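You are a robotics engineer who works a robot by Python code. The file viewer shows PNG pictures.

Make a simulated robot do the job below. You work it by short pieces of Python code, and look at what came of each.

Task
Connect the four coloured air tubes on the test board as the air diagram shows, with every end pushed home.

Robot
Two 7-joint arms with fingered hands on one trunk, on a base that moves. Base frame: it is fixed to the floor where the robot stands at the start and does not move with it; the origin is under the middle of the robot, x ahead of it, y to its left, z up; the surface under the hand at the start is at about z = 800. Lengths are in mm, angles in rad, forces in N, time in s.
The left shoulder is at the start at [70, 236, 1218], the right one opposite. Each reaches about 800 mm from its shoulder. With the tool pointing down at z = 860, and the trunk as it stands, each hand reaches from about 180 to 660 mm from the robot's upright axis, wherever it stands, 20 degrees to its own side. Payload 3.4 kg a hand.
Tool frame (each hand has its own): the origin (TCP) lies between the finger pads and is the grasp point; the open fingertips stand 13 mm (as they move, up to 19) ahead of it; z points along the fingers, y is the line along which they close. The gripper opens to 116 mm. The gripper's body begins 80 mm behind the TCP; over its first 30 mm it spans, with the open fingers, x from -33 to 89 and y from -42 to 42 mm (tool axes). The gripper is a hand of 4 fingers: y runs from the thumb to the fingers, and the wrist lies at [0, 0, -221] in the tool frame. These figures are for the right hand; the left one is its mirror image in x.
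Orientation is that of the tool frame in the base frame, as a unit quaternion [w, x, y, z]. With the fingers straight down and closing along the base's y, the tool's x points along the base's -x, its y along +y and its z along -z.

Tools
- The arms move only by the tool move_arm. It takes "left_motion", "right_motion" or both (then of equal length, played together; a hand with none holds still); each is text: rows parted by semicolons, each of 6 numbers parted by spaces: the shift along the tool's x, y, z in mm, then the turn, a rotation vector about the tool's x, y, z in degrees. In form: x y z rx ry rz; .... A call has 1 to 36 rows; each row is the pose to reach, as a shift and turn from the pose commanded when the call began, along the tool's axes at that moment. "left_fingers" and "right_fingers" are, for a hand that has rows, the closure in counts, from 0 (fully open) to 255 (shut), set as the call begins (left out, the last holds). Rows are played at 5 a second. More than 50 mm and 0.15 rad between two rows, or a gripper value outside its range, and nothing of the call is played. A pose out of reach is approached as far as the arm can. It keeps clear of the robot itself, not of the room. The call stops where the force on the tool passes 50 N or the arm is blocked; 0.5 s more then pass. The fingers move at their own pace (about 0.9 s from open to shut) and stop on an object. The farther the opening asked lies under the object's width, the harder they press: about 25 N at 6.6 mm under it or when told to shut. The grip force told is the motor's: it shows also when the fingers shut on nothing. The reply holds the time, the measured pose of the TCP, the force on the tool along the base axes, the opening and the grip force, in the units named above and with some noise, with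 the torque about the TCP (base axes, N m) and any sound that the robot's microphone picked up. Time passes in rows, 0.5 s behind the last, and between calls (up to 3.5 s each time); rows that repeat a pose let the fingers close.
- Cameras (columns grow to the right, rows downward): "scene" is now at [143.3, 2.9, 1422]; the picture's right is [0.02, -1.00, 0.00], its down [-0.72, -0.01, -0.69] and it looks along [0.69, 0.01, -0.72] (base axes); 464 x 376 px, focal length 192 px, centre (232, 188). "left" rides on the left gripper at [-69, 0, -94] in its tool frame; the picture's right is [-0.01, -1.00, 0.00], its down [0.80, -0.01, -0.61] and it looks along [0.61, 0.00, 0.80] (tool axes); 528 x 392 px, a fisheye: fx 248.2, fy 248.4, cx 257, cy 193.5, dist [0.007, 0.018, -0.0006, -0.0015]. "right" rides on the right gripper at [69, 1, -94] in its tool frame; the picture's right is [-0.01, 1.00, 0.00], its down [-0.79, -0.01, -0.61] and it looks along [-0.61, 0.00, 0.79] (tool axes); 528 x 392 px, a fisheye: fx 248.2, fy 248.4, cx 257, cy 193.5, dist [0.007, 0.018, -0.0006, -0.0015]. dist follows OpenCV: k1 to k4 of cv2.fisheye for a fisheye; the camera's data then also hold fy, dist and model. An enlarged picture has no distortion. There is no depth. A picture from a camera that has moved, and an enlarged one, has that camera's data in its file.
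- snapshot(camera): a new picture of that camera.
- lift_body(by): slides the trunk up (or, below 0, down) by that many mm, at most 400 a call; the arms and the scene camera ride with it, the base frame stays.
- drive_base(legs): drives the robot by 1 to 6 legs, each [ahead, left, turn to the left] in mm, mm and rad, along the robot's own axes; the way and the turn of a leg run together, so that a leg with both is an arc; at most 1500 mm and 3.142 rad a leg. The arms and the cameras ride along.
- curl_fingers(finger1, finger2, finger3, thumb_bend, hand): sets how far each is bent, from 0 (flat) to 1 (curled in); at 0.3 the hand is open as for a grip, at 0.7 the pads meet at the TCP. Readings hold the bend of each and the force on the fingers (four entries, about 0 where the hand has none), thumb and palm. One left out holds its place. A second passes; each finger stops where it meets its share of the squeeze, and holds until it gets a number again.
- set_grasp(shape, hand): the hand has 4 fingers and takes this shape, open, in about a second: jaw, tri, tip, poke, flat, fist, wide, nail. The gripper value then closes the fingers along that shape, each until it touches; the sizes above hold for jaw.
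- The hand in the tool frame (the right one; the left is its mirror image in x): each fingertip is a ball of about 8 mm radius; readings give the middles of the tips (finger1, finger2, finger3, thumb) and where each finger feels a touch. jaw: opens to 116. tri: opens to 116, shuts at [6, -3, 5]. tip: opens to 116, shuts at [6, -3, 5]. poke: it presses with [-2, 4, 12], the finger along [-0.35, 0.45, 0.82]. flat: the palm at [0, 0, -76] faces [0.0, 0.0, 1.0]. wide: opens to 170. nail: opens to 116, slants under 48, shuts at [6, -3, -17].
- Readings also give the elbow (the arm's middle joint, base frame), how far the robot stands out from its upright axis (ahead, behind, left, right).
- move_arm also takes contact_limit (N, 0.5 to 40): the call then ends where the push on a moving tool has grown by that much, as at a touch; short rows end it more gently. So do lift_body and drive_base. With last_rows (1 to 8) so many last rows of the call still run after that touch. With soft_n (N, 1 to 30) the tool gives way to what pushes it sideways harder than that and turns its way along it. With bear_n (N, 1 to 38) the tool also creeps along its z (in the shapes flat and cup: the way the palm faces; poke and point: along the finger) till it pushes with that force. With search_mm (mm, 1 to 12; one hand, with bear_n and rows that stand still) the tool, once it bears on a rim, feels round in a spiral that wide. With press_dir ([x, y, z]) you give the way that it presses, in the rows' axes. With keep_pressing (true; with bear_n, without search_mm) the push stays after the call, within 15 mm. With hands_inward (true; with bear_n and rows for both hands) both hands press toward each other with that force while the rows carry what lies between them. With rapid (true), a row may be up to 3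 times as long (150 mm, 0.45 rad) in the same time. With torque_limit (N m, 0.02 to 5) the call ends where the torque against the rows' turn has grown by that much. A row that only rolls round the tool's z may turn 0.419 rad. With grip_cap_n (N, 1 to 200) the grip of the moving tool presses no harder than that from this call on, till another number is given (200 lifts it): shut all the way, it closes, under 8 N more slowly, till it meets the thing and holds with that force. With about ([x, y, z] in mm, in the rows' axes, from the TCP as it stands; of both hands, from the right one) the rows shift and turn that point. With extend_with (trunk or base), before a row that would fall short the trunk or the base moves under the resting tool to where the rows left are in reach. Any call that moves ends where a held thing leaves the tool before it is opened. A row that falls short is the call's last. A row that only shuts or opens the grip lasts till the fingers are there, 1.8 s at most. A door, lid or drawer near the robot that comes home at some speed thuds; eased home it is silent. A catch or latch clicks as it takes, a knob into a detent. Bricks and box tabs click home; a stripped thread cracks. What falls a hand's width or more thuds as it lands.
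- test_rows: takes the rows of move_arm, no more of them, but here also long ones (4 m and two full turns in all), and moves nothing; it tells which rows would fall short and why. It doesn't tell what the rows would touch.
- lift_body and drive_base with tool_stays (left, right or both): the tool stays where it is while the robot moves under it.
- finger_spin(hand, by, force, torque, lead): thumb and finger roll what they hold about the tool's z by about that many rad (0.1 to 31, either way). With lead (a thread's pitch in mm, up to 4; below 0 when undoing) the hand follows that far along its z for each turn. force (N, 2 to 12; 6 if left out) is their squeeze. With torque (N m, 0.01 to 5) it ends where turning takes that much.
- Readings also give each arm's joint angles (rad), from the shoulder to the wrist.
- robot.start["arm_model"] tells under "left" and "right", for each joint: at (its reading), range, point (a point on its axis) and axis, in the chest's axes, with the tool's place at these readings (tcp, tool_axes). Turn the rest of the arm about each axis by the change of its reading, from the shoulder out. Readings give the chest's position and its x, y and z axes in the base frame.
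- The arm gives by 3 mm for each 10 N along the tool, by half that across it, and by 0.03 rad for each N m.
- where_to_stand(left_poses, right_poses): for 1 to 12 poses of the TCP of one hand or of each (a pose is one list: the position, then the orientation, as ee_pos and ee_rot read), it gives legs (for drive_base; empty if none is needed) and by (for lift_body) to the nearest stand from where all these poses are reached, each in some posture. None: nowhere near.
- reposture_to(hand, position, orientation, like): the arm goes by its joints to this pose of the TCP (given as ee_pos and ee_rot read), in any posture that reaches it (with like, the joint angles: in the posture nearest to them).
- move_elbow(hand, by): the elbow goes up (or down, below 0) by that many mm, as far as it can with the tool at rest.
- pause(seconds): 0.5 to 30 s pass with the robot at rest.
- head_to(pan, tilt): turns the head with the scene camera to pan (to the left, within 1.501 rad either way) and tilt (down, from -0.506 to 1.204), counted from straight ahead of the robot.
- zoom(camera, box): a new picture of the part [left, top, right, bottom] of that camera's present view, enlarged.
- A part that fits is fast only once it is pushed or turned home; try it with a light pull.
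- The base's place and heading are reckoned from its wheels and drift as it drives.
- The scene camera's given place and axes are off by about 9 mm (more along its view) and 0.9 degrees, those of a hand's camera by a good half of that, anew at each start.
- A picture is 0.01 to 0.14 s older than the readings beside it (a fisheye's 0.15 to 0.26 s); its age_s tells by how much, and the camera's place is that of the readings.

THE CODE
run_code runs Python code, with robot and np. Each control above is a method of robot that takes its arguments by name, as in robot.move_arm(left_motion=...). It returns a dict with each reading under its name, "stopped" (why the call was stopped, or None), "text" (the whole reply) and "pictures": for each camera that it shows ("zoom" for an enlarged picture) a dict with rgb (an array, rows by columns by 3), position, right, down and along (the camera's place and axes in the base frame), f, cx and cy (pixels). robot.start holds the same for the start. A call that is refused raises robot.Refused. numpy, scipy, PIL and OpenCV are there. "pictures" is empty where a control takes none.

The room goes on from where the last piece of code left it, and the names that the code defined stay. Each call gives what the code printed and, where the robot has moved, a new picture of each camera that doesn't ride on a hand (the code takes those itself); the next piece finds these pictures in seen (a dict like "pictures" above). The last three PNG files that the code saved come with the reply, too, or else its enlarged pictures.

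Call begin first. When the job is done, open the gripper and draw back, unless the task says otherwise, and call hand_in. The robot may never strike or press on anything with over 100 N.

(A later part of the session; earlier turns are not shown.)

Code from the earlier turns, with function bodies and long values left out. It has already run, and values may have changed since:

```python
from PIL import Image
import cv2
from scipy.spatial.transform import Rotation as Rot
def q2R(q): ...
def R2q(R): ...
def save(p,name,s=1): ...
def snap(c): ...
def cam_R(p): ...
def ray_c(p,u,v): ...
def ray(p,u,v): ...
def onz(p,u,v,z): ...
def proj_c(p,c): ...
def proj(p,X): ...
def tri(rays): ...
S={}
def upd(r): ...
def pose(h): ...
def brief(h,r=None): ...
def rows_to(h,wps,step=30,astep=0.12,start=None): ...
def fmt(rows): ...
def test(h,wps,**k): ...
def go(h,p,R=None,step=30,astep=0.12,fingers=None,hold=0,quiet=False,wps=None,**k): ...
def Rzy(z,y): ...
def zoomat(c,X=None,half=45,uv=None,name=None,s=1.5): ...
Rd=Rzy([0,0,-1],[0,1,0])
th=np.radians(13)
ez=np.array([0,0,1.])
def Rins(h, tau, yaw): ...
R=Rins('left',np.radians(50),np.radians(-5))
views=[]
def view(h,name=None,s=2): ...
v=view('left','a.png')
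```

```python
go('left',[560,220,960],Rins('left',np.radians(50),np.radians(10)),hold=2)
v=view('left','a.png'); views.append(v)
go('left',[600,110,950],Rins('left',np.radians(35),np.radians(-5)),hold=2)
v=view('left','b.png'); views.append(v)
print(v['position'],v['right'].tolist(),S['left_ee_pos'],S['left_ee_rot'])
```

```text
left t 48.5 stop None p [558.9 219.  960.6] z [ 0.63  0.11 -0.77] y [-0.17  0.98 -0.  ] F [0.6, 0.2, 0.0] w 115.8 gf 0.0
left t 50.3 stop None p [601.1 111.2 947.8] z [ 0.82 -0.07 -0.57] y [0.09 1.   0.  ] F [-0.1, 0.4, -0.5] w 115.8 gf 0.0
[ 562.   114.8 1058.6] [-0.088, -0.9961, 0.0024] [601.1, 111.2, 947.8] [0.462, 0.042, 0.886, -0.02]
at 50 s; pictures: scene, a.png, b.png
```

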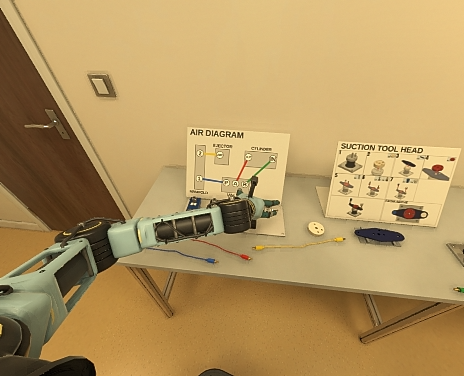

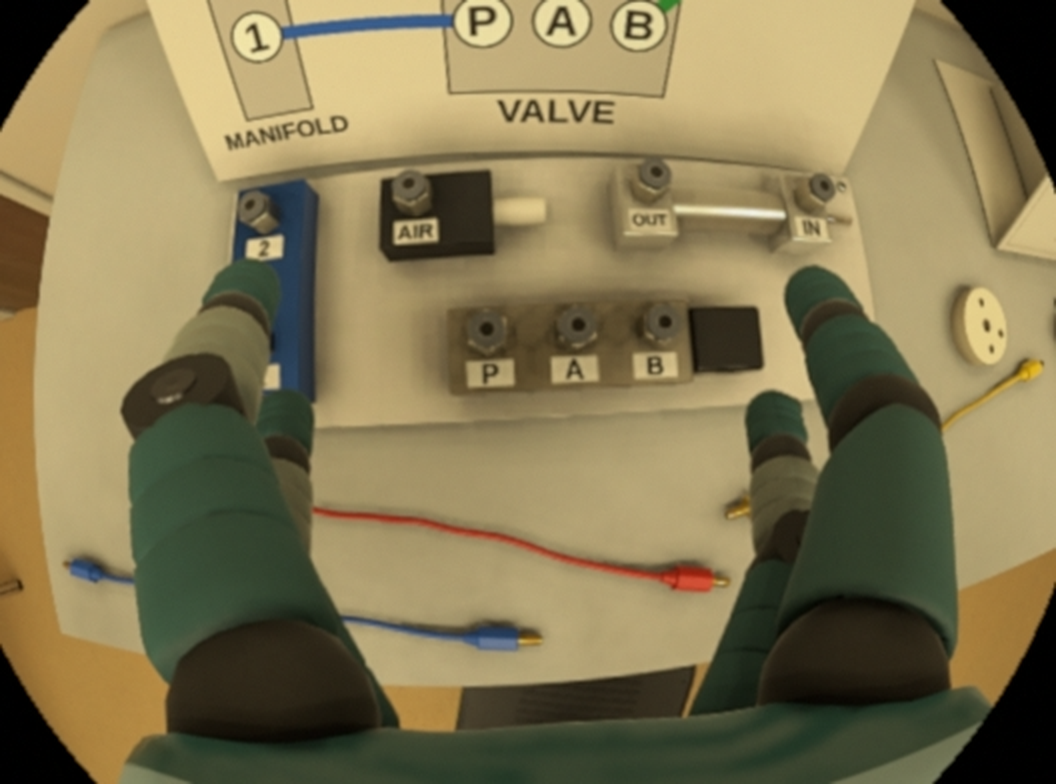

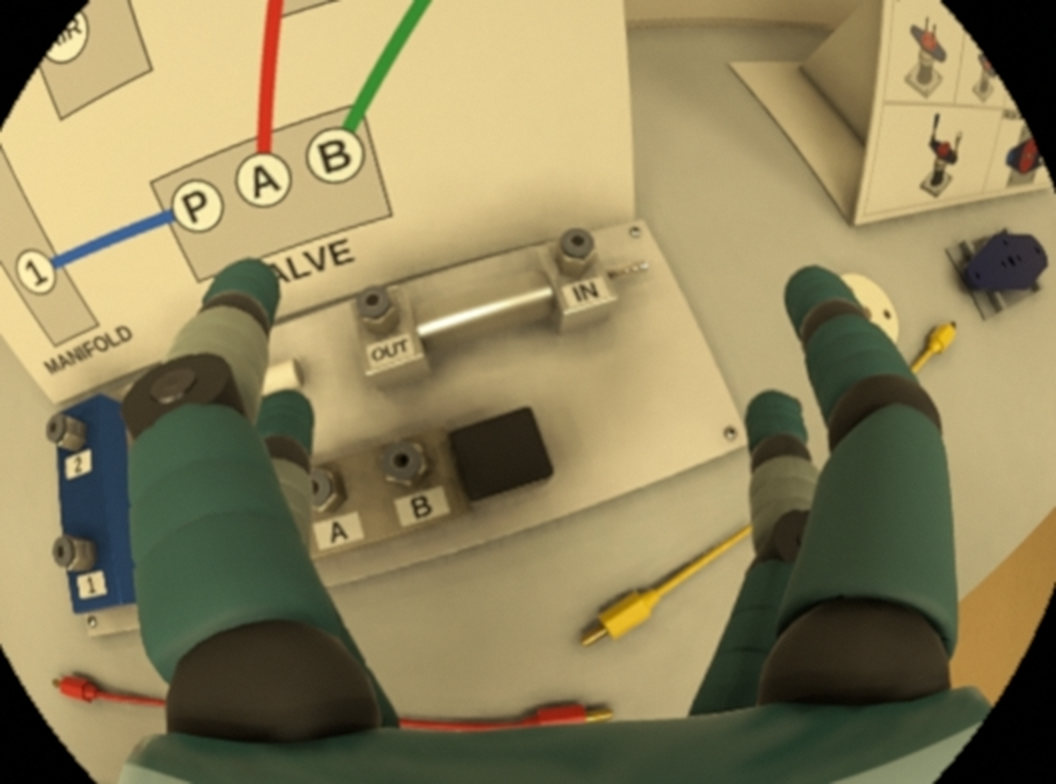

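```python
obs={'1':{0:(459,311),2:(63,552)},'2':{0:(421,181),1:(249,208),2:(58,429)},'AIR':{0:(580,137),1:(408,184)},'OUT':{0:(768,102),1:(654,173),2:(372,300)},
'IN':{0:(878,93),1:(822,187),2:(578,242)},'P':{0:(695,248),1:(486,329)},'A':{0:(760,232),1:(578,325),2:(318,489)},'B':{0:(816,218),1:(664,322),2:(401,461)},
'sFL':{0:(432,404),2:(93,622)},'sFR':{0:(942,241),2:(730,433)},'sBR':{1:(841,186),2:(635,232)},'redR':{1:(730,582),2:(612,714)}}
def px2(a,s=2): return ((a[0]+0.5)/s-0.5,(a[1]+0.5)/s-0.5)
P={}
for n,o in obs.items():
    X,e=tri([ray(views[i],*px2(a)) for i,a in o.items()]); P[n]=X; print(n,X,np.round(e,2))
z=zoomat('left',P['IN']-[0,0,15],half=45,name='a.png')
z=zoomat('left',P['B']-[0,0,5],half=45,name='b.png')
```

```text
1 [556.56 352.81 860.23] [1.08 1.08]
2 [625.77 368.94 859.55] [0.86 2.25 2.76]
AIR [646.87 286.92 859.8 ] [1.27 1.27]
OUT [674.39 170.84 860.76] [0.68 2.22 1.57]
IN [699.06  71.35 857.57] [0.62 2.24 1.68]
P [583.14 236.13 860.4 ] [1.15 1.15]
A [590.97 195.97 858.92] [0.29 2.86 3.14]
B [599.98 157.91 861.02] [0.28 2.68 2.57]
sFL [514.59 375.12 817.42] [2.08 2.08]
sFR [606.05  -5.09 814.02] [2.13 2.13]
sBR [737.63  23.75 810.52] [2.5 2.5]
redR [472.58  76.   819.15] [2.27 2.27]
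at 50 s; pictures: a.png, b.png
```

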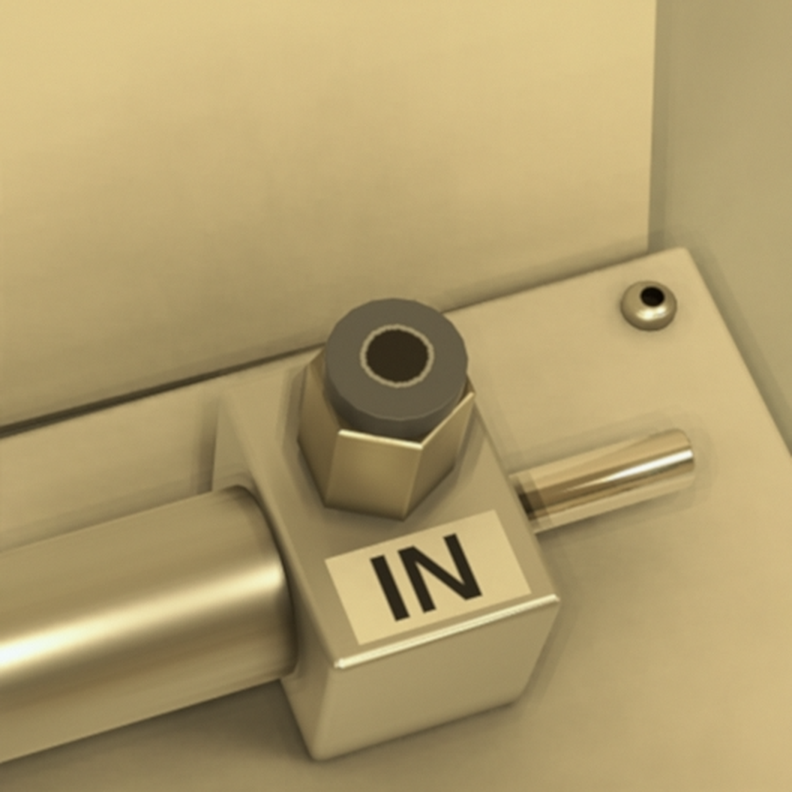

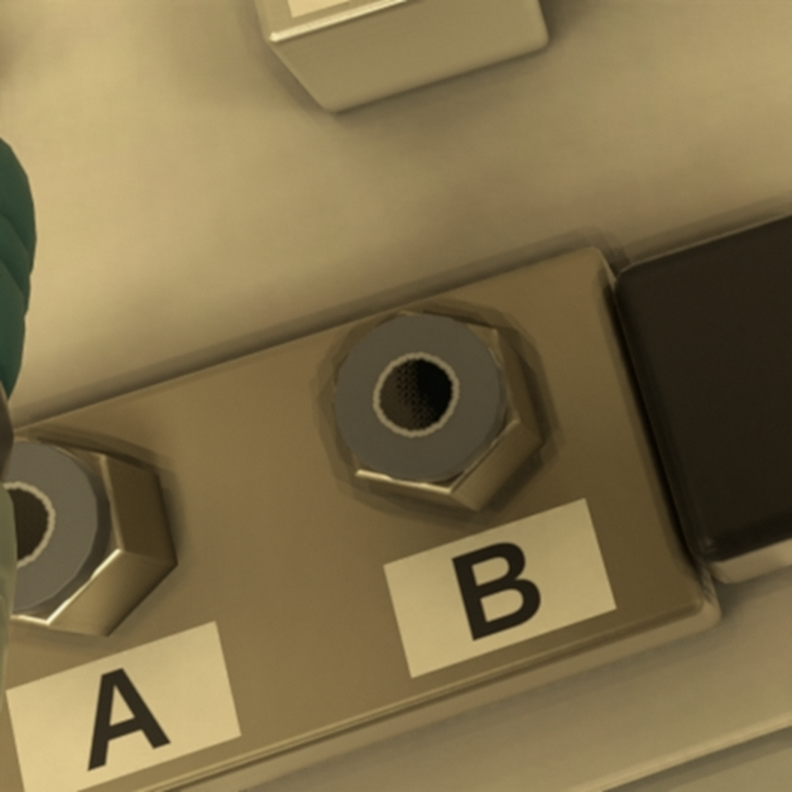

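```python
R=Rins('left',np.radians(20),np.radians(-70))
print(test('left',[([480,60,1050],R)]))
go('left',[480,60,1050],R,hold=2)
upd(robot.head_to(pan=0.35,tilt=0.75))
p,R=pose('left')
z=zoomat('scene',p-R[:,2]*130,half=100)
im=np.ascontiguousarray(z['rgb']).astype(np.uint8); im=cv2.resize(im,None,fx=2,fy=2,interpolation=cv2.INTER_CUBIC)
for zz in range(-300,21,20):
    for xx in range(-100,101,20):
        uv=proj(z,p+R@np.array([xx,0,zz]))*2+0.5
        cv2.circle(im,(int(uv[0]),int(uv[1])),3 if (xx==0 or zz%100==0) else 1,(255,0,0),-1)
Image.fromarray(im).save('a.png')
```

```text
every row is in reach
left fingertips at the last pose, as now bent (base frame): [[544.0, 72.0, 1069.0], [540.0, 85.0, 1033.0], [416.0, 39.0, 1033.0], [420.0, 27.0, 1068.0]]
left t 53.8 stop None p [ 478.4   58.  1051.3] z [ 0.32 -0.88 -0.34] y [0.94 0.34 0.  ] F [-0.3, -0.4, 0.8] w 115.8 gf 0.0
at 55 s; pictures: scene, a.png
```

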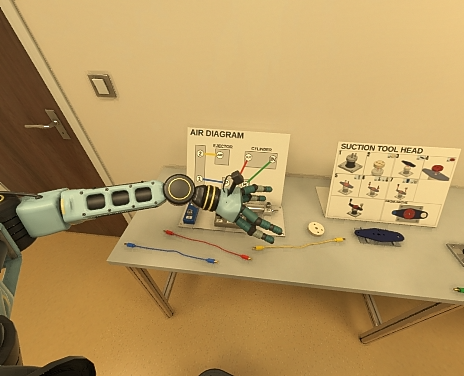

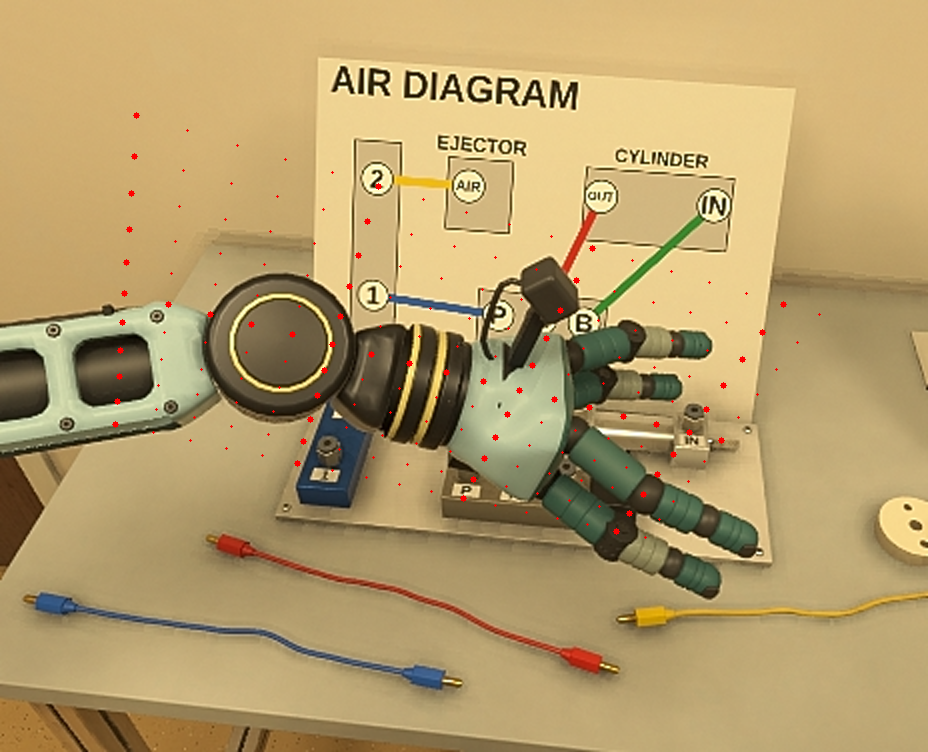

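```python
p,R=pose('left')
d=(p-R[:,2]*100)-seen['scene']['position']
R2=Rzy(R[:,2],d)
go('left',p,R2,hold=2)
def profile(h,name):
    p,R=pose(h)
    z=zoomat('scene',p-R[:,2]*130,half=90)
    im=np.ascontiguousarray(z['rgb']).astype(np.uint8); im=cv2.resize(im,None,fx=2,fy=2,interpolation=cv2.INTER_CUBIC)
    for zz in range(-300,21,20):
        for xx in range(-100,101,20):
            uv=proj(z,p+R@np.array([xx,0,zz]))*2+0.5
            cv2.circle(im,(int(uv[0]),int(uv[1])),3 if (xx==0 or zz%100==0) else 1,(255,0,0),-1)
    Image.fromarray(im).save(name)
profile('left','a.png')
```

```text
left t 56.7 stop None p [ 477.5   60.8 1052. ] z [ 0.33 -0.88 -0.34] y [ 0.59  0.47 -0.66] F [0.0, 0.3, -0.4] w 115.8 gf 0.1
at 57 s; pictures: scene, a.png
```

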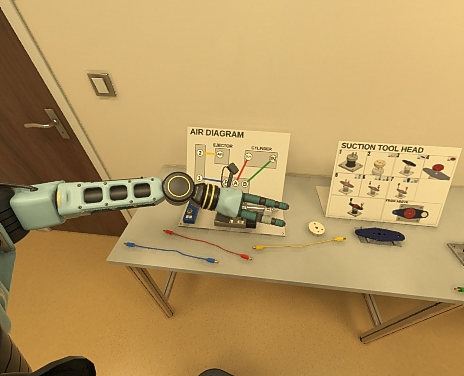

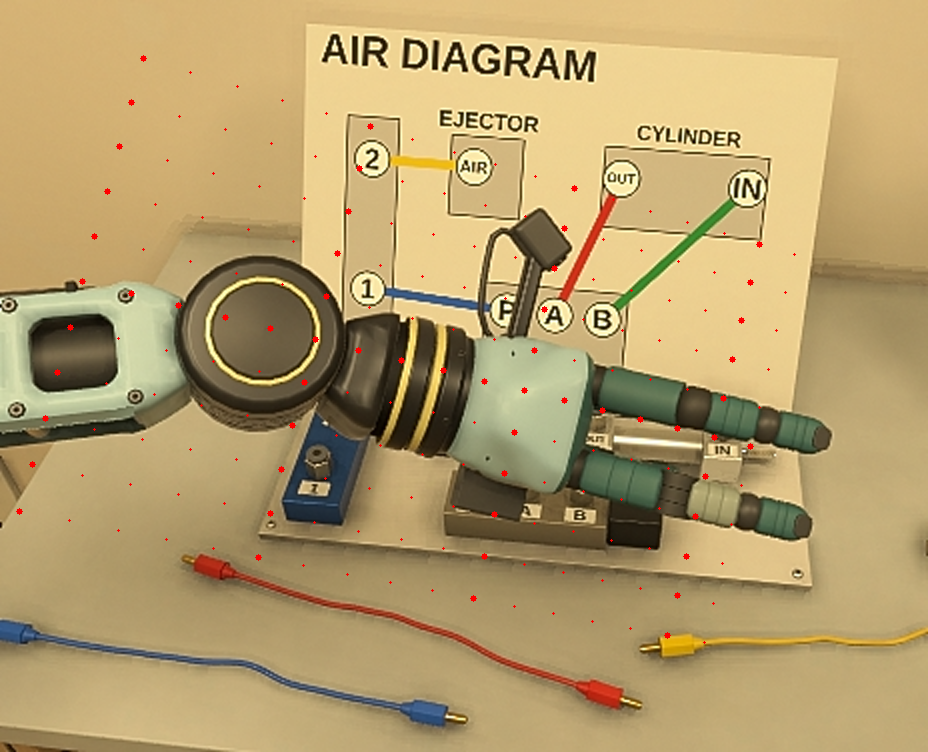

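```python
def Rpick(h,a,phi=0):
    a=np.array([a[0],a[1],0.]); a/=np.linalg.norm(a)
    z=-ez*np.cos(phi)+a*np.sin(phi); c=-a*np.cos(phi)-ez*np.sin(phi)
    x=c if h=='right' else -c
    return np.array([x,np.cross(z,x),z]).T
RL=Rins('left',np.radians(60),np.radians(-50))
print(test('left',[([420,280,1050],RL)]))
go('left',[420,280,1050],RL)
RR=Rins('right',np.radians(90),np.radians(90))
print(test('right',[([420,-330,1050],RR)]))
print(S['left_joint angles'],S['right_joint angles'])
```

```text
every row is in reach
left fingertips at the last pose, as now bent (base frame): [[484.0, 307.0, 1055.0], [462.0, 333.0, 1037.0], [362.0, 248.0, 1036.0], [383.0, 222.0, 1055.0]]
left t 58.9 stop None p [ 420.4  276.6 1048.4] z [ 0.32 -0.39 -0.87] y [ 0.77  0.64 -0.01] F [-0.2, 0.4, 0.0] w 115.8 gf 0.1
right hand would fall short: row 3, 4 (row 3: joint 7 at its end (1 is at the shoulder); short by 16.0 mm and 0.314 rad; another posture of the arm reaches the last pose; with extend_with the robot looks for a place from which the rows are in reach)
right fingertips at the last pose, as now bent (base frame): [[484.0, -312.0, 1048.0], [484.0, -350.0, 1047.0], [352.0, -349.0, 1047.0], [352.0, -311.0, 1047.0]]
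[1.489, 1.632, -1.401, 2.231, 1.782, -1.133, 1.271] [1.445, 1.375, -1.171, 1.812, -1.529, 1.847, 2.009]
at 59 s; pictures: scene
```

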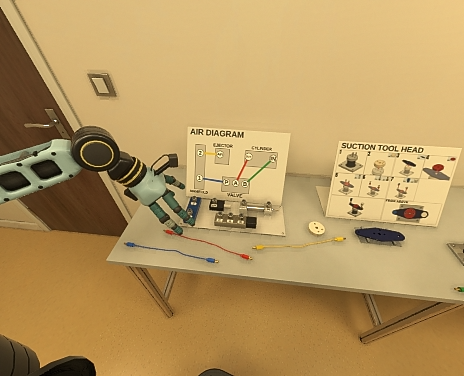

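```python
wps=[([420,-350,1070],Rins('right',np.radians(90),np.radians(a))) for a in (270,360)]+[([420,-330,1060],Rins('right',np.radians(60),np.radians(50)))]
print(test('right',wps))
rows=rows_to('right',wps,30,0.14); print(len(rows))
go('right',None,wps=wps,astep=0.14)
print(S['left_joint angles'],S['right_joint angles'],S['stands out'])
```

```text
right hand would fall short: row 9, 10, 11 (row 9: joint 7 at its end (1 is at the shoulder); short by 3.0 mm and 1.937 rad; another posture of the arm reaches the last pose; with extend_with the robot looks for a place from which the rows are in reach)
right fingertips at the last pose, as now bent (base frame): [[481.0, -358.0, 1068.0], [459.0, -384.0, 1048.0], [359.0, -298.0, 1048.0], [380.0, -273.0, 1067.0]]
32
right t 65.9 stop None p [ 417.5 -329.6 1062.8] z [ 0.32  0.38 -0.86] y [ 0.77 -0.64  0.  ] F [-0.2, 0.4, 0.2] w 116.2 gf 0.0
[1.513, 1.627, -1.426, 2.229, 1.777, -1.134, 1.272] [1.286, 1.733, -1.185, 2.135, -1.234, 1.164, -2.07] [497.0, 263.0, 575.0, 573.0]
at 66 s; pictures: scene
```

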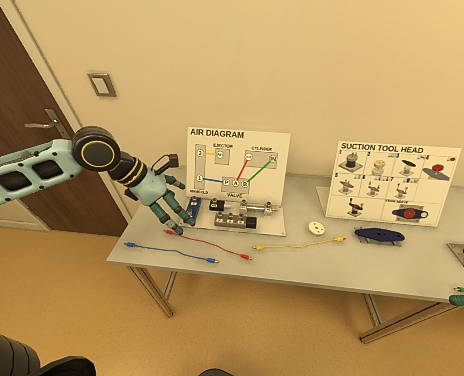

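```python
r=upd(robot.drive_base(legs=[[0,0,0.227]]))
print(r['stopped'],r['robot x, y, heading'])
r=upd(robot.head_to(pan=0.05,tilt=0.8))
brief('left');brief('right'); print(S['chest position'],S['chest axes'])
save(snap('left'),'a.png',1.5);save(snap('right'),'b.png',1.5)
```

```text
None [0.1, 0.9, 0.222]
left t 68.4 stop None p [ 347.5  363.2 1050.3] z [ 0.4  -0.3  -0.87] y [ 0.6  0.8 -0. ] F [-0.7, 0.5, -0.3] w 115.8 gf 0.1
right t 68.4 stop None p [ 480.8 -228.4 1062.2] z [ 0.23  0.45 -0.87] y [ 0.89 -0.46  0.  ] F [0.1, 1.1, -0.2] w 116.2 gf 0.0
[1.5, 0.2, 1217.1] [[0.9747, 0.2236, -0.0014], [-0.2236, 0.9747, 0.0001], [0.0014, 0.0002, 1.0]]
at 68 s; pictures: scene, a.png, b.png
```

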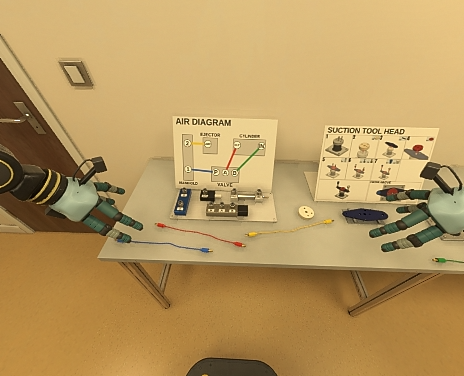

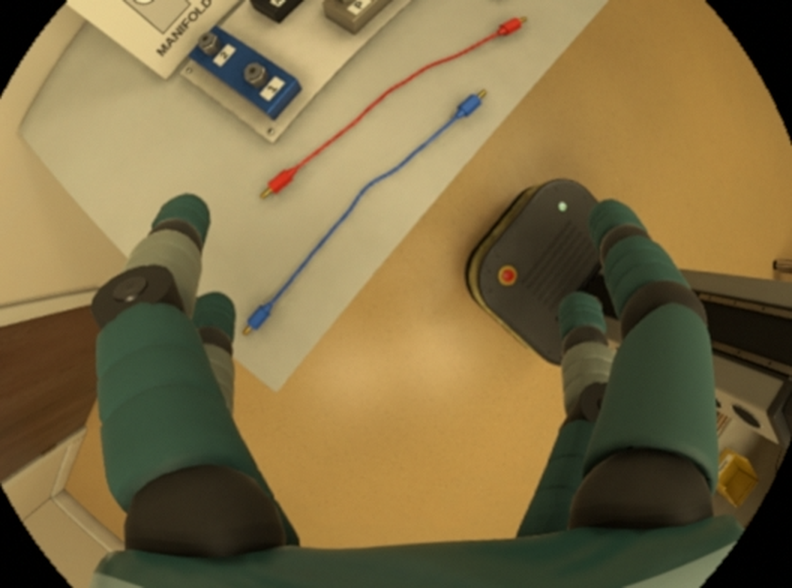

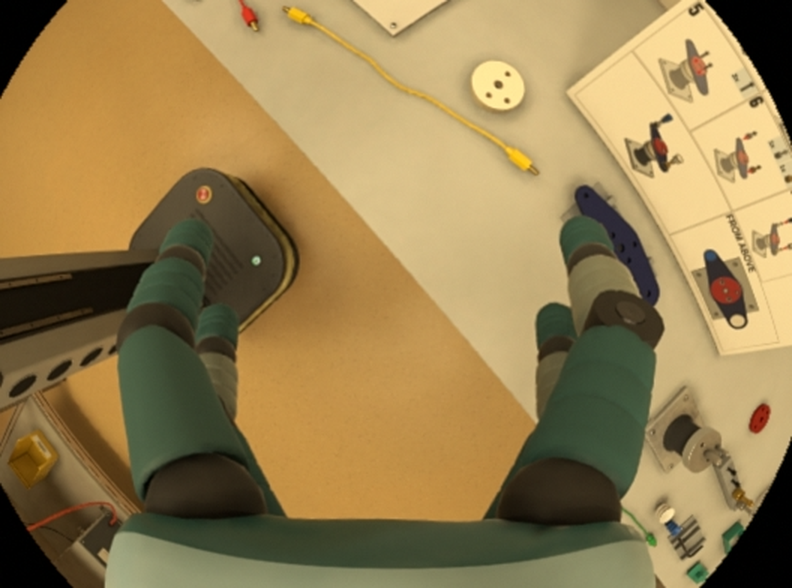

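```python
th=0.222; ex=np.array([np.cos(th),np.sin(th),0]); ey=np.array([-np.sin(th),np.cos(th),0])
def W(u,w,z): return u*ex+w*ey+z*ez
def U(X): return np.array([X@ex,X@ey,X[2]])
def RI(h,tau,yaw): return Rins(h,np.radians(tau),np.radians(yaw)+th)
r=upd(robot.lift_body(by=-100)); brief('left')
ports=['1','2','AIR','OUT','IN','P','A','B']
for n in ports: P[n][2]=858.; print(n,U(P[n]))
def find_hole(z,X,tol=9):
    g=cv2.GaussianBlur(np.asarray(z['rgb']).astype(np.float32).mean(2),(0,0),1.2)
    c=cam_R(z).T@(X-z['position']); uv=proj_c(z,c); sc=z['f']/c[2]  # px per mm
    d=(X-z['position']); d/=np.linalg.norm(d); cs=abs(d[2])
    off=1/ (c[2]/np.linalg.norm(c))
    Aexp=np.pi*(3.4*sc)**2*cs*off
    best=None
    for t in range(30,130,6):
        n,lab,st,cen=cv2.connectedComponentsWithStats((g<t).astype(np.uint8))
        for i in range(1,n):
            A=st[i,4]
            if not 0.6*Aexp<A<1.5*Aexp: continue
            if np.linalg.norm(cen[i]-uv)>tol*sc: continue
            cnt=max(cv2.findContours((lab==i).astype(np.uint8),cv2.RETR_EXTERNAL,cv2.CHAIN_APPROX_NONE)[0],key=len)
            if len(cnt)<10: continue
            e=cv2.fitEllipse(cnt); pts=cnt[:,0,:]-np.array(e[0]); a=np.radians(e[2])
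            q=pts@np.array([[np.cos(a),-np.sin(a)],[np.sin(a),np.cos(a)]])/(np.array(e[1])/2)
            err=np.std(np.linalg.norm(q,axis=1))
            if best is None or err<best[0]: best=(err,e,A/Aexp)
    if best is None or best[0]>0.045: return None
    return best
OBS=[]
def mean_pose(h):
    r=upd(robot.pause(seconds=0.5)); return pose(h)
def observe(h,names=None,sheet=None,maxang=55,CAM=None):
    p=snap(h); tiles=[]; out={}
    for n in names or ports:
        c=cam_R(p).T@(P[n]-p['position'])
        if np.degrees(np.arccos(c[2]/np.linalg.norm(c)))>maxang: continue
        uv=proj(p,P[n])
        if not(25<uv[0]<503 and 25<uv[1]<367): continue
        z=zoomat(h,uv=uv,half=32)
        b=find_hole(z,P[n])
        im=np.ascontiguousarray(z['rgb']).astype(np.uint8).copy()
        if b:
            cv2.ellipse(im,b[1],(255,0,0),1)
            o=dict(h=h,n=n,d=ray_c(z,*b[1][0]),pos=np.array(z['position']),R=cam_R(z),tp=pose(h)[0],tR=pose(h)[1],err=b[0],ar=b[2],t=S['time_s'])
            OBS.append(o); out[n]=o
        cv2.putText(im,n+(' ok' if b else ' --'),(10,40),0,1.2,(255,255,255),2)
        tiles.append(cv2.resize(im,(264,264)))
    if sheet is not None and tiles:
        while len(tiles)%4: tiles.append(np.zeros_like(tiles[0]))
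        Image.fromarray(np.vstack([np.hstack(tiles[i:i+4]) for i in range(0,len(tiles),4)])).save(sheet)
    print(h,{n:(round(o['err'],3),round(o['ar'],2)) for n,o in out.items()})
    return out
go('left',W(600,130,950),RI('left',45,-20),hold=3)
observe('left',sheet='a.png')
go('left',W(620,170,930),RI('left',10,-50),hold=3)
observe('left',sheet='b.png');
```

```text
left t 70.1 stop None p [348.2 365.3 951. ] z [ 0.4  -0.3  -0.87] y [ 0.6  0.8 -0. ] F [0.5, 0.0, -0.2] w 115.8 gf 0.0
1 [620.59 221.61 858.  ]
2 [691.65 222.1  858.  ]
AIR [694.17 137.45 858.  ]
OUT [695.45  18.16 858.  ]
IN [697.62 -84.32 858.  ]
P [620.82 101.93 858.  ]
A [619.62  61.04 858.  ]
B [620.02  21.93 858.  ]
left t 72.4 stop None p [555.6 255.7 948.3] z [ 0.7  -0.09 -0.71] y [ 0.13  0.99 -0.  ] F [0.7, -0.5, 0.5] w 115.8 gf 0.0
left {'1': (np.float64(0.021), np.float64(0.71)), 'AIR': (np.float64(0.015), np.float64(1.24)), 'OUT': (np.float64(0.015), np.float64(1.21)), 'IN': (np.float64(0.019), np.float64(1.16)), 'P': (np.float64(0.014), np.float64(1.24)), 'A': (np.float64(0.015), np.float64(1.09)), 'B': (np.float64(0.014), np.float64(1.25))}
left t 74.6 stop None p [568.5 305.5 928.5] z [ 0.78 -0.6  -0.17] y [0.61 0.8  0.  ] F [0.5, 0.0, 0.3] w 115.8 gf 0.1
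left {'1': (np.float64(0.014), np.float64(1.2)), 'AIR': (np.float64(0.014), np.float64(1.17)), 'OUT': (np.float64(0.019), np.float64(1.13)), 'IN': (np.float64(0.027), np.float64(1.17)), 'P': (np.float64(0.015), np.float64(1.07)), 'A': (np.float64(0.015), np.float64(1.21)), 'B': (np.float64(0.017), np.float64(1.2))}
at 75 s; pictures: scene, a.png, b.png
```

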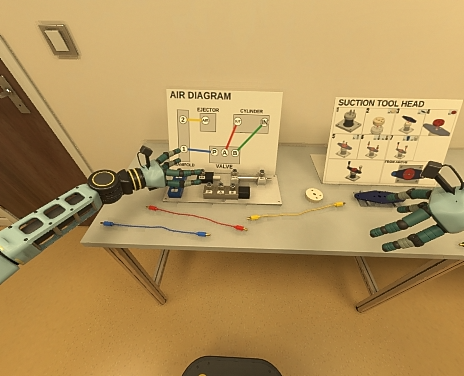

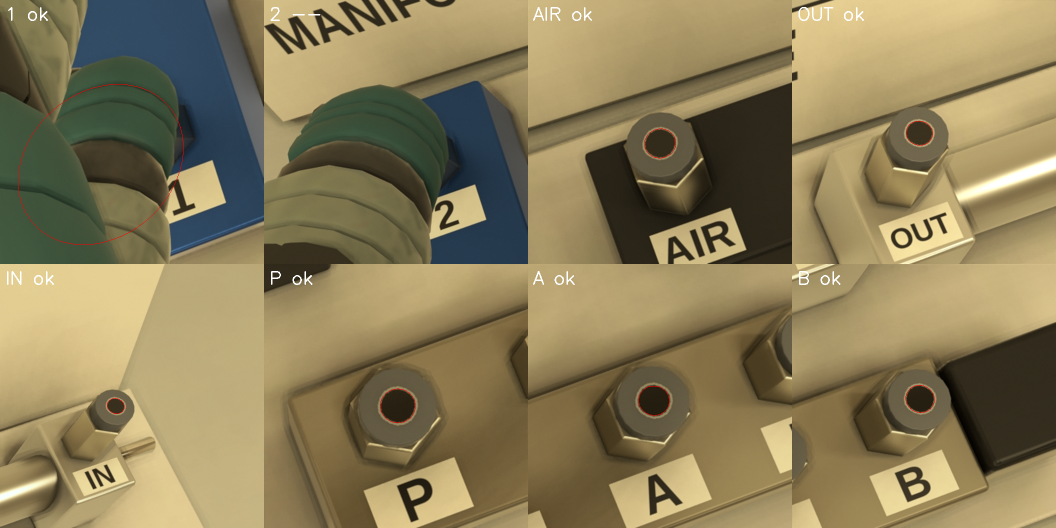

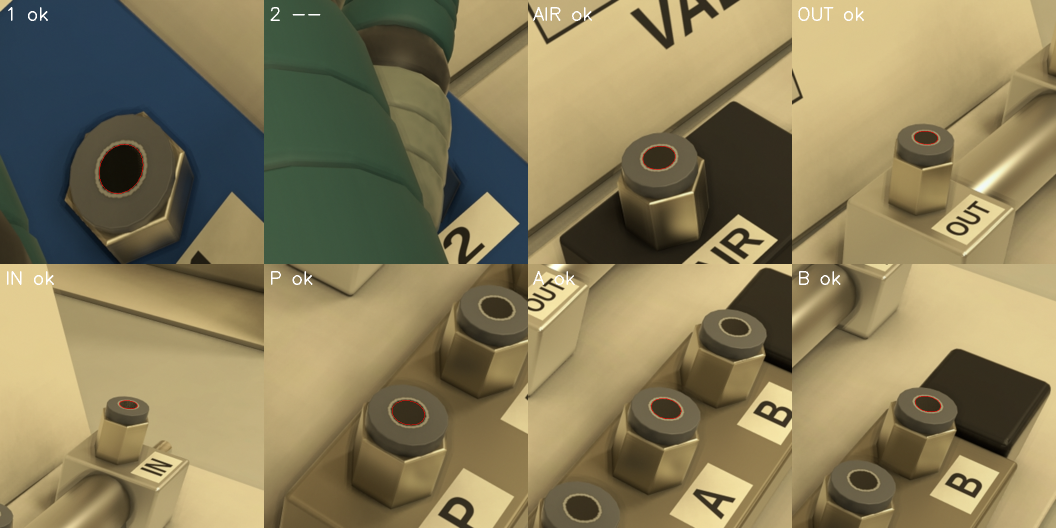

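```python
OBS=[o for o in OBS if o['ar']>0.9]
_fh=find_hole
def find_hole(z,X,tol=9):
    b=_fh(z,X,tol)
    if b is None or b[2]<0.85 or b[0]>0.035: return None
    return b
for (u,w,zz,tau,yaw) in [(620,215,930,5,-15),(600,110,935,5,-25),(630,60,950,25,-5),(560,190,1000,70,-60),(600,200,945,30,5)]:
    go('left',W(u,w,zz),RI('left',tau,yaw),hold=3)
    observe('left')
go('left',W(520,330,1000),RI('left',40,-45))
for (u,w,zz,tau,yaw) in [(590,-60,980,50,45),(620,-10,935,10,50),(610,60,935,5,20),(590,140,950,15,10),(620,20,960,40,0),(560,20,1000,70,60)]:
    go('right',W(u,w,zz),RI('right',tau,yaw),hold=3)
    observe('right',sheet='a.png')
```

```text
left t 76.5 stop None p [558.2 344.2 931.8] z [ 1.   -0.04 -0.09] y [ 0.04  1.   -0.  ] F [-0.3, 0.1, -0.5] w 115.8 gf 0.1
left {'1': (np.float64(0.014), np.float64(1.09)), '2': (np.float64(0.014), np.float64(1.16)), 'AIR': (np.float64(0.016), np.float64(1.12)), 'OUT': (np.float64(0.034), np.float64(1.25))}
left t 78.0 stop None p [560.8 237.  935.1] z [ 0.97 -0.21 -0.09] y [ 0.21  0.98 -0.  ] F [-0.6, 0.7, 0.4] w 115.8 gf 0.0
left {'AIR': (np.float64(0.016), np.float64(1.2)), 'OUT': (np.float64(0.017), np.float64(1.22)), 'IN': (np.float64(0.025), np.float64(1.18)), 'P': (np.float64(0.014), np.float64(1.2)), 'A': (np.float64(0.014), np.float64(1.3)), 'B': (np.float64(0.016), np.float64(1.23))}
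left t 79.1 stop None p [573.2 225.4 937.5] z [ 0.98 -0.11 -0.18] y [ 0.11  0.99 -0.01] F [0.6, 0.1, 0.5] w 115.8 gf 0.0
  >> left hand out of reach, approached as far as the arm can: row 2 (row 2: joint 5 at its end (1 is at the shoulder); short by 6.0 mm and 0.052 rad)
left {'AIR': (np.float64(0.015), np.float64(1.23)), 'OUT': (np.float64(0.016), np.float64(1.16)), 'IN': (np.float64(0.02), np.float64(1.18)), 'P': (np.float64(0.014), np.float64(1.17)), 'A': (np.float64(0.014), np.float64(1.29)), 'B': (np.float64(0.014), np.float64(1.22))}
left t 80.0 stop None p [571.4 227.  939.3] z [ 0.98 -0.11 -0.19] y [ 0.11  0.99 -0.  ] F [-0.4, 0.4, -0.3] w 115.8 gf 0.1
  >> left hand out of reach, approached as far as the arm can: row 1 (row 1: joint 5 at its end (1 is at the shoulder); short by 11.0 mm and 0.105 rad)
left {'AIR': (np.float64(0.015), np.float64(1.17)), 'OUT': (np.float64(0.016), np.float64(1.0)), 'IN': (np.float64(0.022), np.float64(1.14)), 'P': (np.float64(0.014), np.float64(1.21)), 'A': (np.float64(0.014), np.float64(1.25)), 'B': (np.float64(0.015), np.float64(1.11))}
left t 80.8 stop None p [571.2 229.9 937.7] z [ 0.98 -0.1  -0.19] y [ 0.1   0.99 -0.01] F [0.2, 0.1, 0.0] w 115.8 gf 0.0
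  >> left hand out of reach, approached as far as the arm can: row 1 (row 1: joint 5 at its end (1 is at the shoulder); short by 17.0 mm and 0.105 rad)
left {'AIR': (np.float64(0.015), np.float64(1.2)), 'OUT': (np.float64(0.016), np.float64(1.19)), 'IN': (np.float64(0.022), np.float64(1.19)), 'P': (np.float64(0.014), np.float64(1.24)), 'A': (np.float64(0.014), np.float64(1.29)), 'B': (np.float64(0.014), np.float64(1.08))}
left t 82.1 stop None p [526.4 299.5 957.9] z [ 0.91 -0.24 -0.35] y [0.26 0.97 0.01] F [0.3, -0.7, -0.6] w 115.8 gf 0.1
  >> left hand out of reach, approached as far as the arm can: row 4 (row 4: joint 3, 5 at its end (1 is at the shoulder); short by 28.0 mm and 0.087 rad)
right t 85.0 stop None p [586.7  72.1 984.5] z [ 0.34  0.54 -0.77] y [ 0.85 -0.53  0.  ] F [0.4, -0.2, -0.1] w 116.2 gf 0.0
right {'1': (np.float64(0.022), np.float64(1.06)), 'OUT': (np.float64(0.016), np.float64(1.14)), 'IN': (np.float64(0.015), np.float64(1.17)), 'P': (np.float64(0.016), np.float64(1.1)), 'A': (np.float64(0.015), np.float64(1.17)), 'B': (np.float64(0.015), np.float64(1.14))}
right t 86.9 stop None p [610.2 127.3 930.8] z [ 0.45  0.88 -0.17] y [ 0.89 -0.46 -0.  ] F [0.4, -0.2, 0.1] w 116.2 gf 0.1
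right {'1': (np.float64(0.024), np.float64(0.97)), '2': (np.float64(0.023), np.float64(1.12)), 'AIR': (np.float64(0.019), np.float64(1.1)), 'OUT': (np.float64(0.015), np.float64(1.11)), 'P': (np.float64(0.016), np.float64(1.06)), 'A': (np.float64(0.015), np.float64(1.0)), 'B': (np.float64(0.014), np.float64(1.03))}
right t 88.4 stop None p [591.4 167.6 932.3] z [ 0.71  0.7  -0.12] y [ 0.7  -0.71 -0.  ] F [-0.1, -0.3, -0.2] w 116.2 gf 0.2
  >> right hand out of reach, approached as far as the arm can: row 4 (row 4: the arm would meet the robot's body; short by 14.0 mm and 0.105 rad)
right {'2': (np.float64(0.024), np.float64(0.97)), 'AIR': (np.float64(0.018), np.float64(1.08)), 'OUT': (np.float64(0.015), np.float64(1.07)), 'P': (np.float64(0.014), np.float64(1.04)), 'A': (np.float64(0.015), np.float64(1.02)), 'B': (np.float64(0.015), np.float64(0.93))}
right t 88.6 stop None p [590.2 167.8 933.1] z [ 0.71  0.7  -0.12] y [ 0.7  -0.71  0.  ] F [-1.1, 0.6, -0.6] w 116.2 gf 0.1
  >> right hand out of reach, approached as far as the arm can: row 1 (row 1: the arm would meet the robot's body; short by 26.0 mm and 0.105 rad)
right {'2': (np.float64(0.023), np.float64(1.02)), 'AIR': (np.float64(0.016), np.float64(1.1)), 'OUT': (np.float64(0.015), np.float64(0.99)), 'P': (np.float64(0.015), np.float64(0.96)), 'A': (np.float64(0.014), np.float64(1.0)), 'B': (np.float64(0.014), np.float64(1.04))}
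right t 88.9 stop None p [590.3 167.7 933.1] z [ 0.71  0.69 -0.12] y [ 0.7  -0.71 -0.  ] F [0.0, -0.1, 0.2] w 116.2 gf 0.1
  >> right hand out of reach, approached as far as the arm can: row 1 (row 1: the arm would meet the robot's body; short by 5.0 mm and 0.122 rad)
right {'2': (np.float64(0.024), np.float64(0.93)), 'AIR': (np.float64(0.017), np.float64(1.04)), 'OUT': (np.float64(0.015), np.float64(1.1)), 'P': (np.float64(0.015), np.float64(0.95)), 'A': (np.float64(0.014), np.float64(1.0)), 'B': (np.float64(0.014), np.float64(1.06))}
right t 91.6 stop None p [ 542.7  145.  1000.9] z [ 0.1   0.32 -0.94] y [ 0.95 -0.3  -0.  ] F [0.6, 0.0, -0.2] w 116.2 gf 0.0
right {'OUT': (np.float64(0.016), np.float64(1.16)), 'P': (np.float64(0.014), np.float64(1.15)), 'A': (np.float64(0.015), np.float64(1.1)), 'B': (np.float64(0.015), np.float64(1.12))}
at 92 s; pictures: scene, a.png
```

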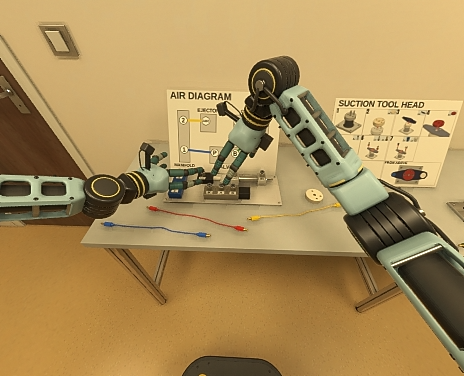

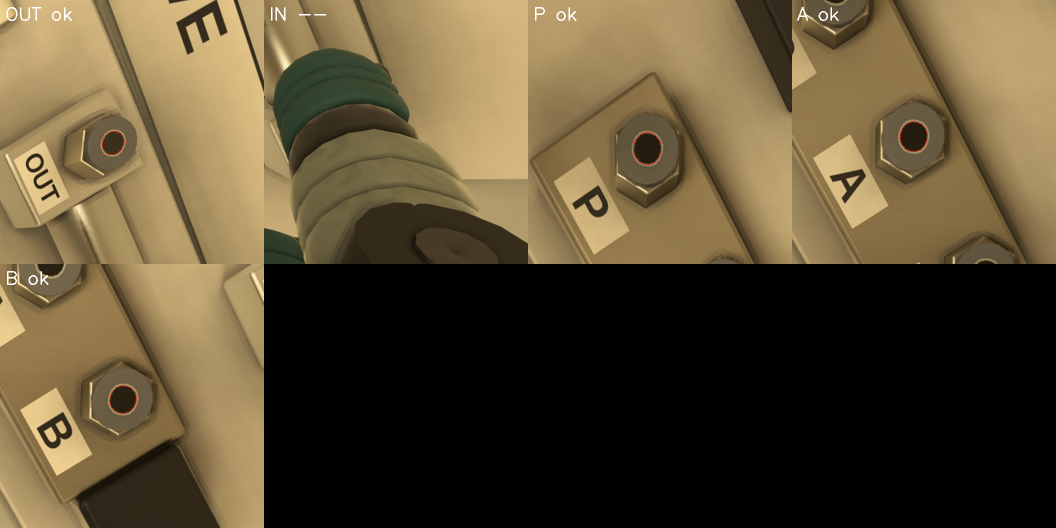

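```python
_go=go
class Short(Exception): pass
def go(h,p,R=None,ok=False,**k):
    r=_go(h,p,R,**k)
    if not ok and ('out of reach' in r['text'] or (r['stopped'] and not k.get('contact_limit'))): raise Short(r['stopped'] or 'short')
    return r
go('right',W(500,-200,1000),RI('right',70,60))
print(S['left_joint angles'],S['right_joint angles'])
from scipy.optimize import least_squares
def solve_cal(OBS,P0):
    def unpack(x):
        C={'left':(x[0:3],x[3:6]),'right':(x[6:9],x[9:12])}
        Pn={n:np.r_[x[12+2*i:14+2*i],x[28]] for i,n in enumerate(ports)}
        return C,Pn
    def res(x):
        C,Pn=unpack(x); out=[]
        for o in OBS:
            t,rv=C[o['h']]
            pos=o['pos']+o['R']@t; R=o['R']@Rot.from_rotvec(rv).as_matrix()
            out.append(np.cross(Pn[o['n']]-pos,R@o['d']))
        return np.r_[np.concatenate(out),x[0:3]*0.05,x[6:9]*0.05,x[3:6]*20,x[9:12]*20]
    x0=np.r_[np.zeros(12),np.concatenate([P0[n][:2] for n in ports]),858]
    s=least_squares(res,x0,loss='soft_l1',f_scale=0.5)
    return unpack(s.x),res(s.x)[:-12].reshape(-1,3)
(CAL,Pn),e=solve_cal(OBS,P)
print({h:(c[0],np.degrees(c[1])) for h,c in CAL.items()})
for n in ports: print(n,U(Pn[n]))
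import itertools
for t,g in itertools.groupby(zip(OBS,e),key=lambda a:a[0]['t']):
    g=list(g); print(g[0][0]['h'],t,np.round([np.linalg.norm(a[1]) for a in g],2))
```

```text
right t 93.9 stop None p [531.1 -83.9 999.1] z [ 0.1   0.33 -0.94] y [ 0.95 -0.3   0.  ] F [-1.3, -0.4, 0.7] w 116.2 gf 0.0
[2.196, 1.018, -2.571, 2.107, 2.857, 0.431, 0.52] [1.145, 0.876, -0.744, 1.829, -1.649, 1.763, -1.789]
{'left': (array([-3.69,  1.72, 10.68]), array([0.43, 0.24, 0.25])), 'right': (array([ 3.97, -0.42, -2.51]), array([ 0.49, -1.44, -0.22]))}
1 [622.59 225.63 856.95]
2 [690.21 225.55 856.95]
AIR [690.2  140.41 856.95]
OUT [694.5   23.22 856.95]
IN [695.83 -76.2  856.95]
P [619.61 105.99 856.95]
A [620.17  66.35 856.95]
B [620.69  26.77 856.95]
left 72.4 [0.94 0.42 0.12 0.47 0.47 0.44]
left 74.6 [0.48 3.26 0.66 0.63 0.25 0.1  0.11]
left 76.5 [  0.26   1.14   4.53 282.58]
left 78.0 [1.54 1.76 0.75 2.02 1.51 1.08]
left 79.1 [0.97 0.43 1.28 0.24 0.53 0.79]
left 80.0 [1.86 1.76 0.88 2.01 1.52 1.12]
left 80.8 [0.66 0.41 1.55 0.43 0.53 0.82]
right 85.0 [2.12 1.5  0.86 2.26 1.48 0.87]
right 86.9 [1.32 0.16 1.59 0.62 0.76 0.31 0.5 ]
right 88.4 [0.76 0.71 1.14 1.16 1.07 1.16]
right 88.6 [1.06 1.3  0.83 0.59 0.5  0.43]
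right 88.9 [1.39 1.74 0.52 0.52 0.64 0.46]
right 91.6 [0.93 1.17 1.16 1.36]
at 94 s; pictures: scene
```

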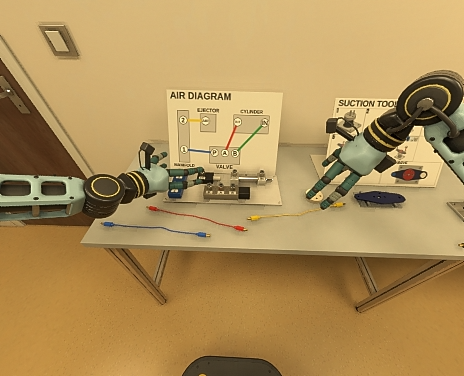

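```python
OBS=[o for o,ee in zip(OBS,e) if np.linalg.norm(ee)<20]
def solve_cal2(OBS,P0):
    vs=sorted(set((o['h'],o['t']) for o in OBS)); vi={v:i for i,v in enumerate(vs)}
    def unpack(x):
        C={'left':(x[0:3],x[3:6]),'right':(x[6:9],x[9:12])}
        Pn={n:x[12+3*i:15+3*i] for i,n in enumerate(ports)}
        return C,Pn,x[36:].reshape(-1,6)
    def res(x):
        C,Pn,D=unpack(x); out=[]
        for o in OBS:
            t,rv=C[o['h']]; d=D[vi[(o['h'],o['t'])]]
            pos=o['pos']+o['R']@t+d[:3]; R=Rot.from_rotvec(d[3:]).as_matrix()@o['R']@Rot.from_rotvec(rv).as_matrix()
            out.append(np.cross(Pn[o['n']]-pos,R@o['d'])/0.1)
        return np.r_[np.concatenate(out),x[0:3]/5,x[6:9]/5,x[3:6]/0.012,x[9:12]/0.012,(D/np.array([1,1,1,.004,.004,.004])).ravel()]
    x0=np.r_[np.zeros(12),np.concatenate([P0[n] for n in ports]),np.zeros(6*len(vs))]
    s=least_squares(res,x0,loss='soft_l1',f_scale=2,x_scale='jac')
    return unpack(s.x),res(s.x)[:3*len(OBS)].reshape(-1,3)*0.1,vs
(CAL,Pn,D),e,vs=solve_cal2(OBS,P)
print({h:(c[0],np.degrees(c[1])) for h,c in CAL.items()})
for n in ports: print(n,U(Pn[n]))
for t,g in itertools.groupby(zip(OBS,e),key=lambda a:a[0]['t']):
    g=list(g); d=D[vs.index((g[0][0]['h'],t))]; print(g[0][0]['h'],t,np.round([np.linalg.norm(a[1]) for a in g],2),d[:3],np.degrees(d[3:]))
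    print('     spread of reported pos',np.std([a[0]['pos'] for a in g],axis=0), 'cam in tool',g[0][0]['tR'].T@(g[0][0]['pos']-g[0][0]['tp']))
```

```text
{'left': (array([-6.14, -0.1 ,  6.8 ]), array([0.2 , 0.16, 0.18])), 'right': (array([ 1.91, -3.65, -5.04]), array([ 0.05, -0.67, -0.14]))}
1 [624.7  228.34 854.39]
2 [694.94 229.23 854.33]
AIR [696.04 143.83 853.06]
OUT [697.58  23.36 856.82]
IN [699.   -77.26 856.4 ]
P [621.15 107.72 857.32]
A [621.67  67.54 857.15]
B [622.2   27.4  857.06]
left 72.4 [0.01 0.01 0.01 0.01 0.01 0.  ] [ 0.04  0.11 -0.27] [-0.02  0.03 -0.09]
     spread of reported pos [0. 0. 0.] cam in tool [-68.9    0.65 -95.79]
left 74.6 [0.01 0.04 0.05 0.03 0.03 0.03 0.05] [-0.01 -0.06 -0.66] [0.08 0.19 0.08]
     spread of reported pos [0. 0. 0.] cam in tool [-70.22   1.44 -94.81]
left 76.5 [0.01 0.01 0.  ] [ 0.04 -0.06  0.06] [ 0.   -0.03 -0.06]
     spread of reported pos [0. 0. 0.] cam in tool [-69.3    0.98 -95.37]
left 78.0 [0.02 0.01 0.01 0.03 0.05 0.02] [-0.61  0.88  0.29] [0.09 0.02 0.1 ]
     spread of reported pos [0. 0. 0.] cam in tool [-67.99   0.35 -93.76]
left 79.1 [0.02 0.02 0.02 0.02 0.01 0.04] [ 0.5  -1.04 -0.14] [-0.03 -0.13 -0.02]
     spread of reported pos [0. 0. 0.] cam in tool [-69.33   1.15 -95.55]
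left 80.0 [0.01 0.03 0.02 0.01 0.01 0.02] [-0.04  0.87  0.23] [ 0.03 -0.05  0.07]
     spread of reported pos [0. 0. 0.] cam in tool [-68.41  -0.83 -93.33]
left 80.8 [0.01 0.02 0.01 0.01 0.02 0.02] [ 0.13 -0.42  0.18] [-0.11 -0.06 -0.1 ]
     spread of reported pos [0. 0. 0.] cam in tool [-68.65   0.37 -93.69]
right 85.0 [0.03 0.02 0.02 0.03 0.03 0.03] [-0.66  0.07 -0.19] [-0.14  0.06  0.03]
     spread of reported pos [0. 0. 0.] cam in tool [ 69.53   1.65 -94.1 ]
right 86.9 [0.02 0.05 0.05 0.03 0.03 0.02 0.03] [-0.02 -0.22 -0.54] [ 0.04 -0.   -0.07]
     spread of reported pos [0. 0. 0.] cam in tool [ 69.89   0.86 -93.7 ]
right 88.4 [0.06 0.09 0.03 0.01 0.01 0.01] [-0.16 -0.74 -0.27] [0.05 0.02 0.13]
     spread of reported pos [0. 0. 0.] cam in tool [ 70.52  -0.16 -93.92]
right 88.6 [0.02 0.02 0.04 0.01 0.01 0.03] [0.53 0.05 0.66] [0.03 0.01 0.02]
     spread of reported pos [0. 0. 0.] cam in tool [ 68.46   1.01 -93.56]
right 88.9 [0.02 0.03 0.03 0.01 0.02 0.02] [-0.11  0.6   0.76] [ 0.03 -0.06 -0.01]
     spread of reported pos [0. 0. 0.] cam in tool [ 68.52   1.1  -93.45]
right 91.6 [0.02 0.02 0.01 0.03] [ 0.35 -0.05 -0.07] [ 0.01 -0.02 -0.01]
     spread of reported pos [0. 0. 0.] cam in tool [ 68.56  -0.54 -95.54]
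at 94 s; pictures: none, as the robot has not moved
```

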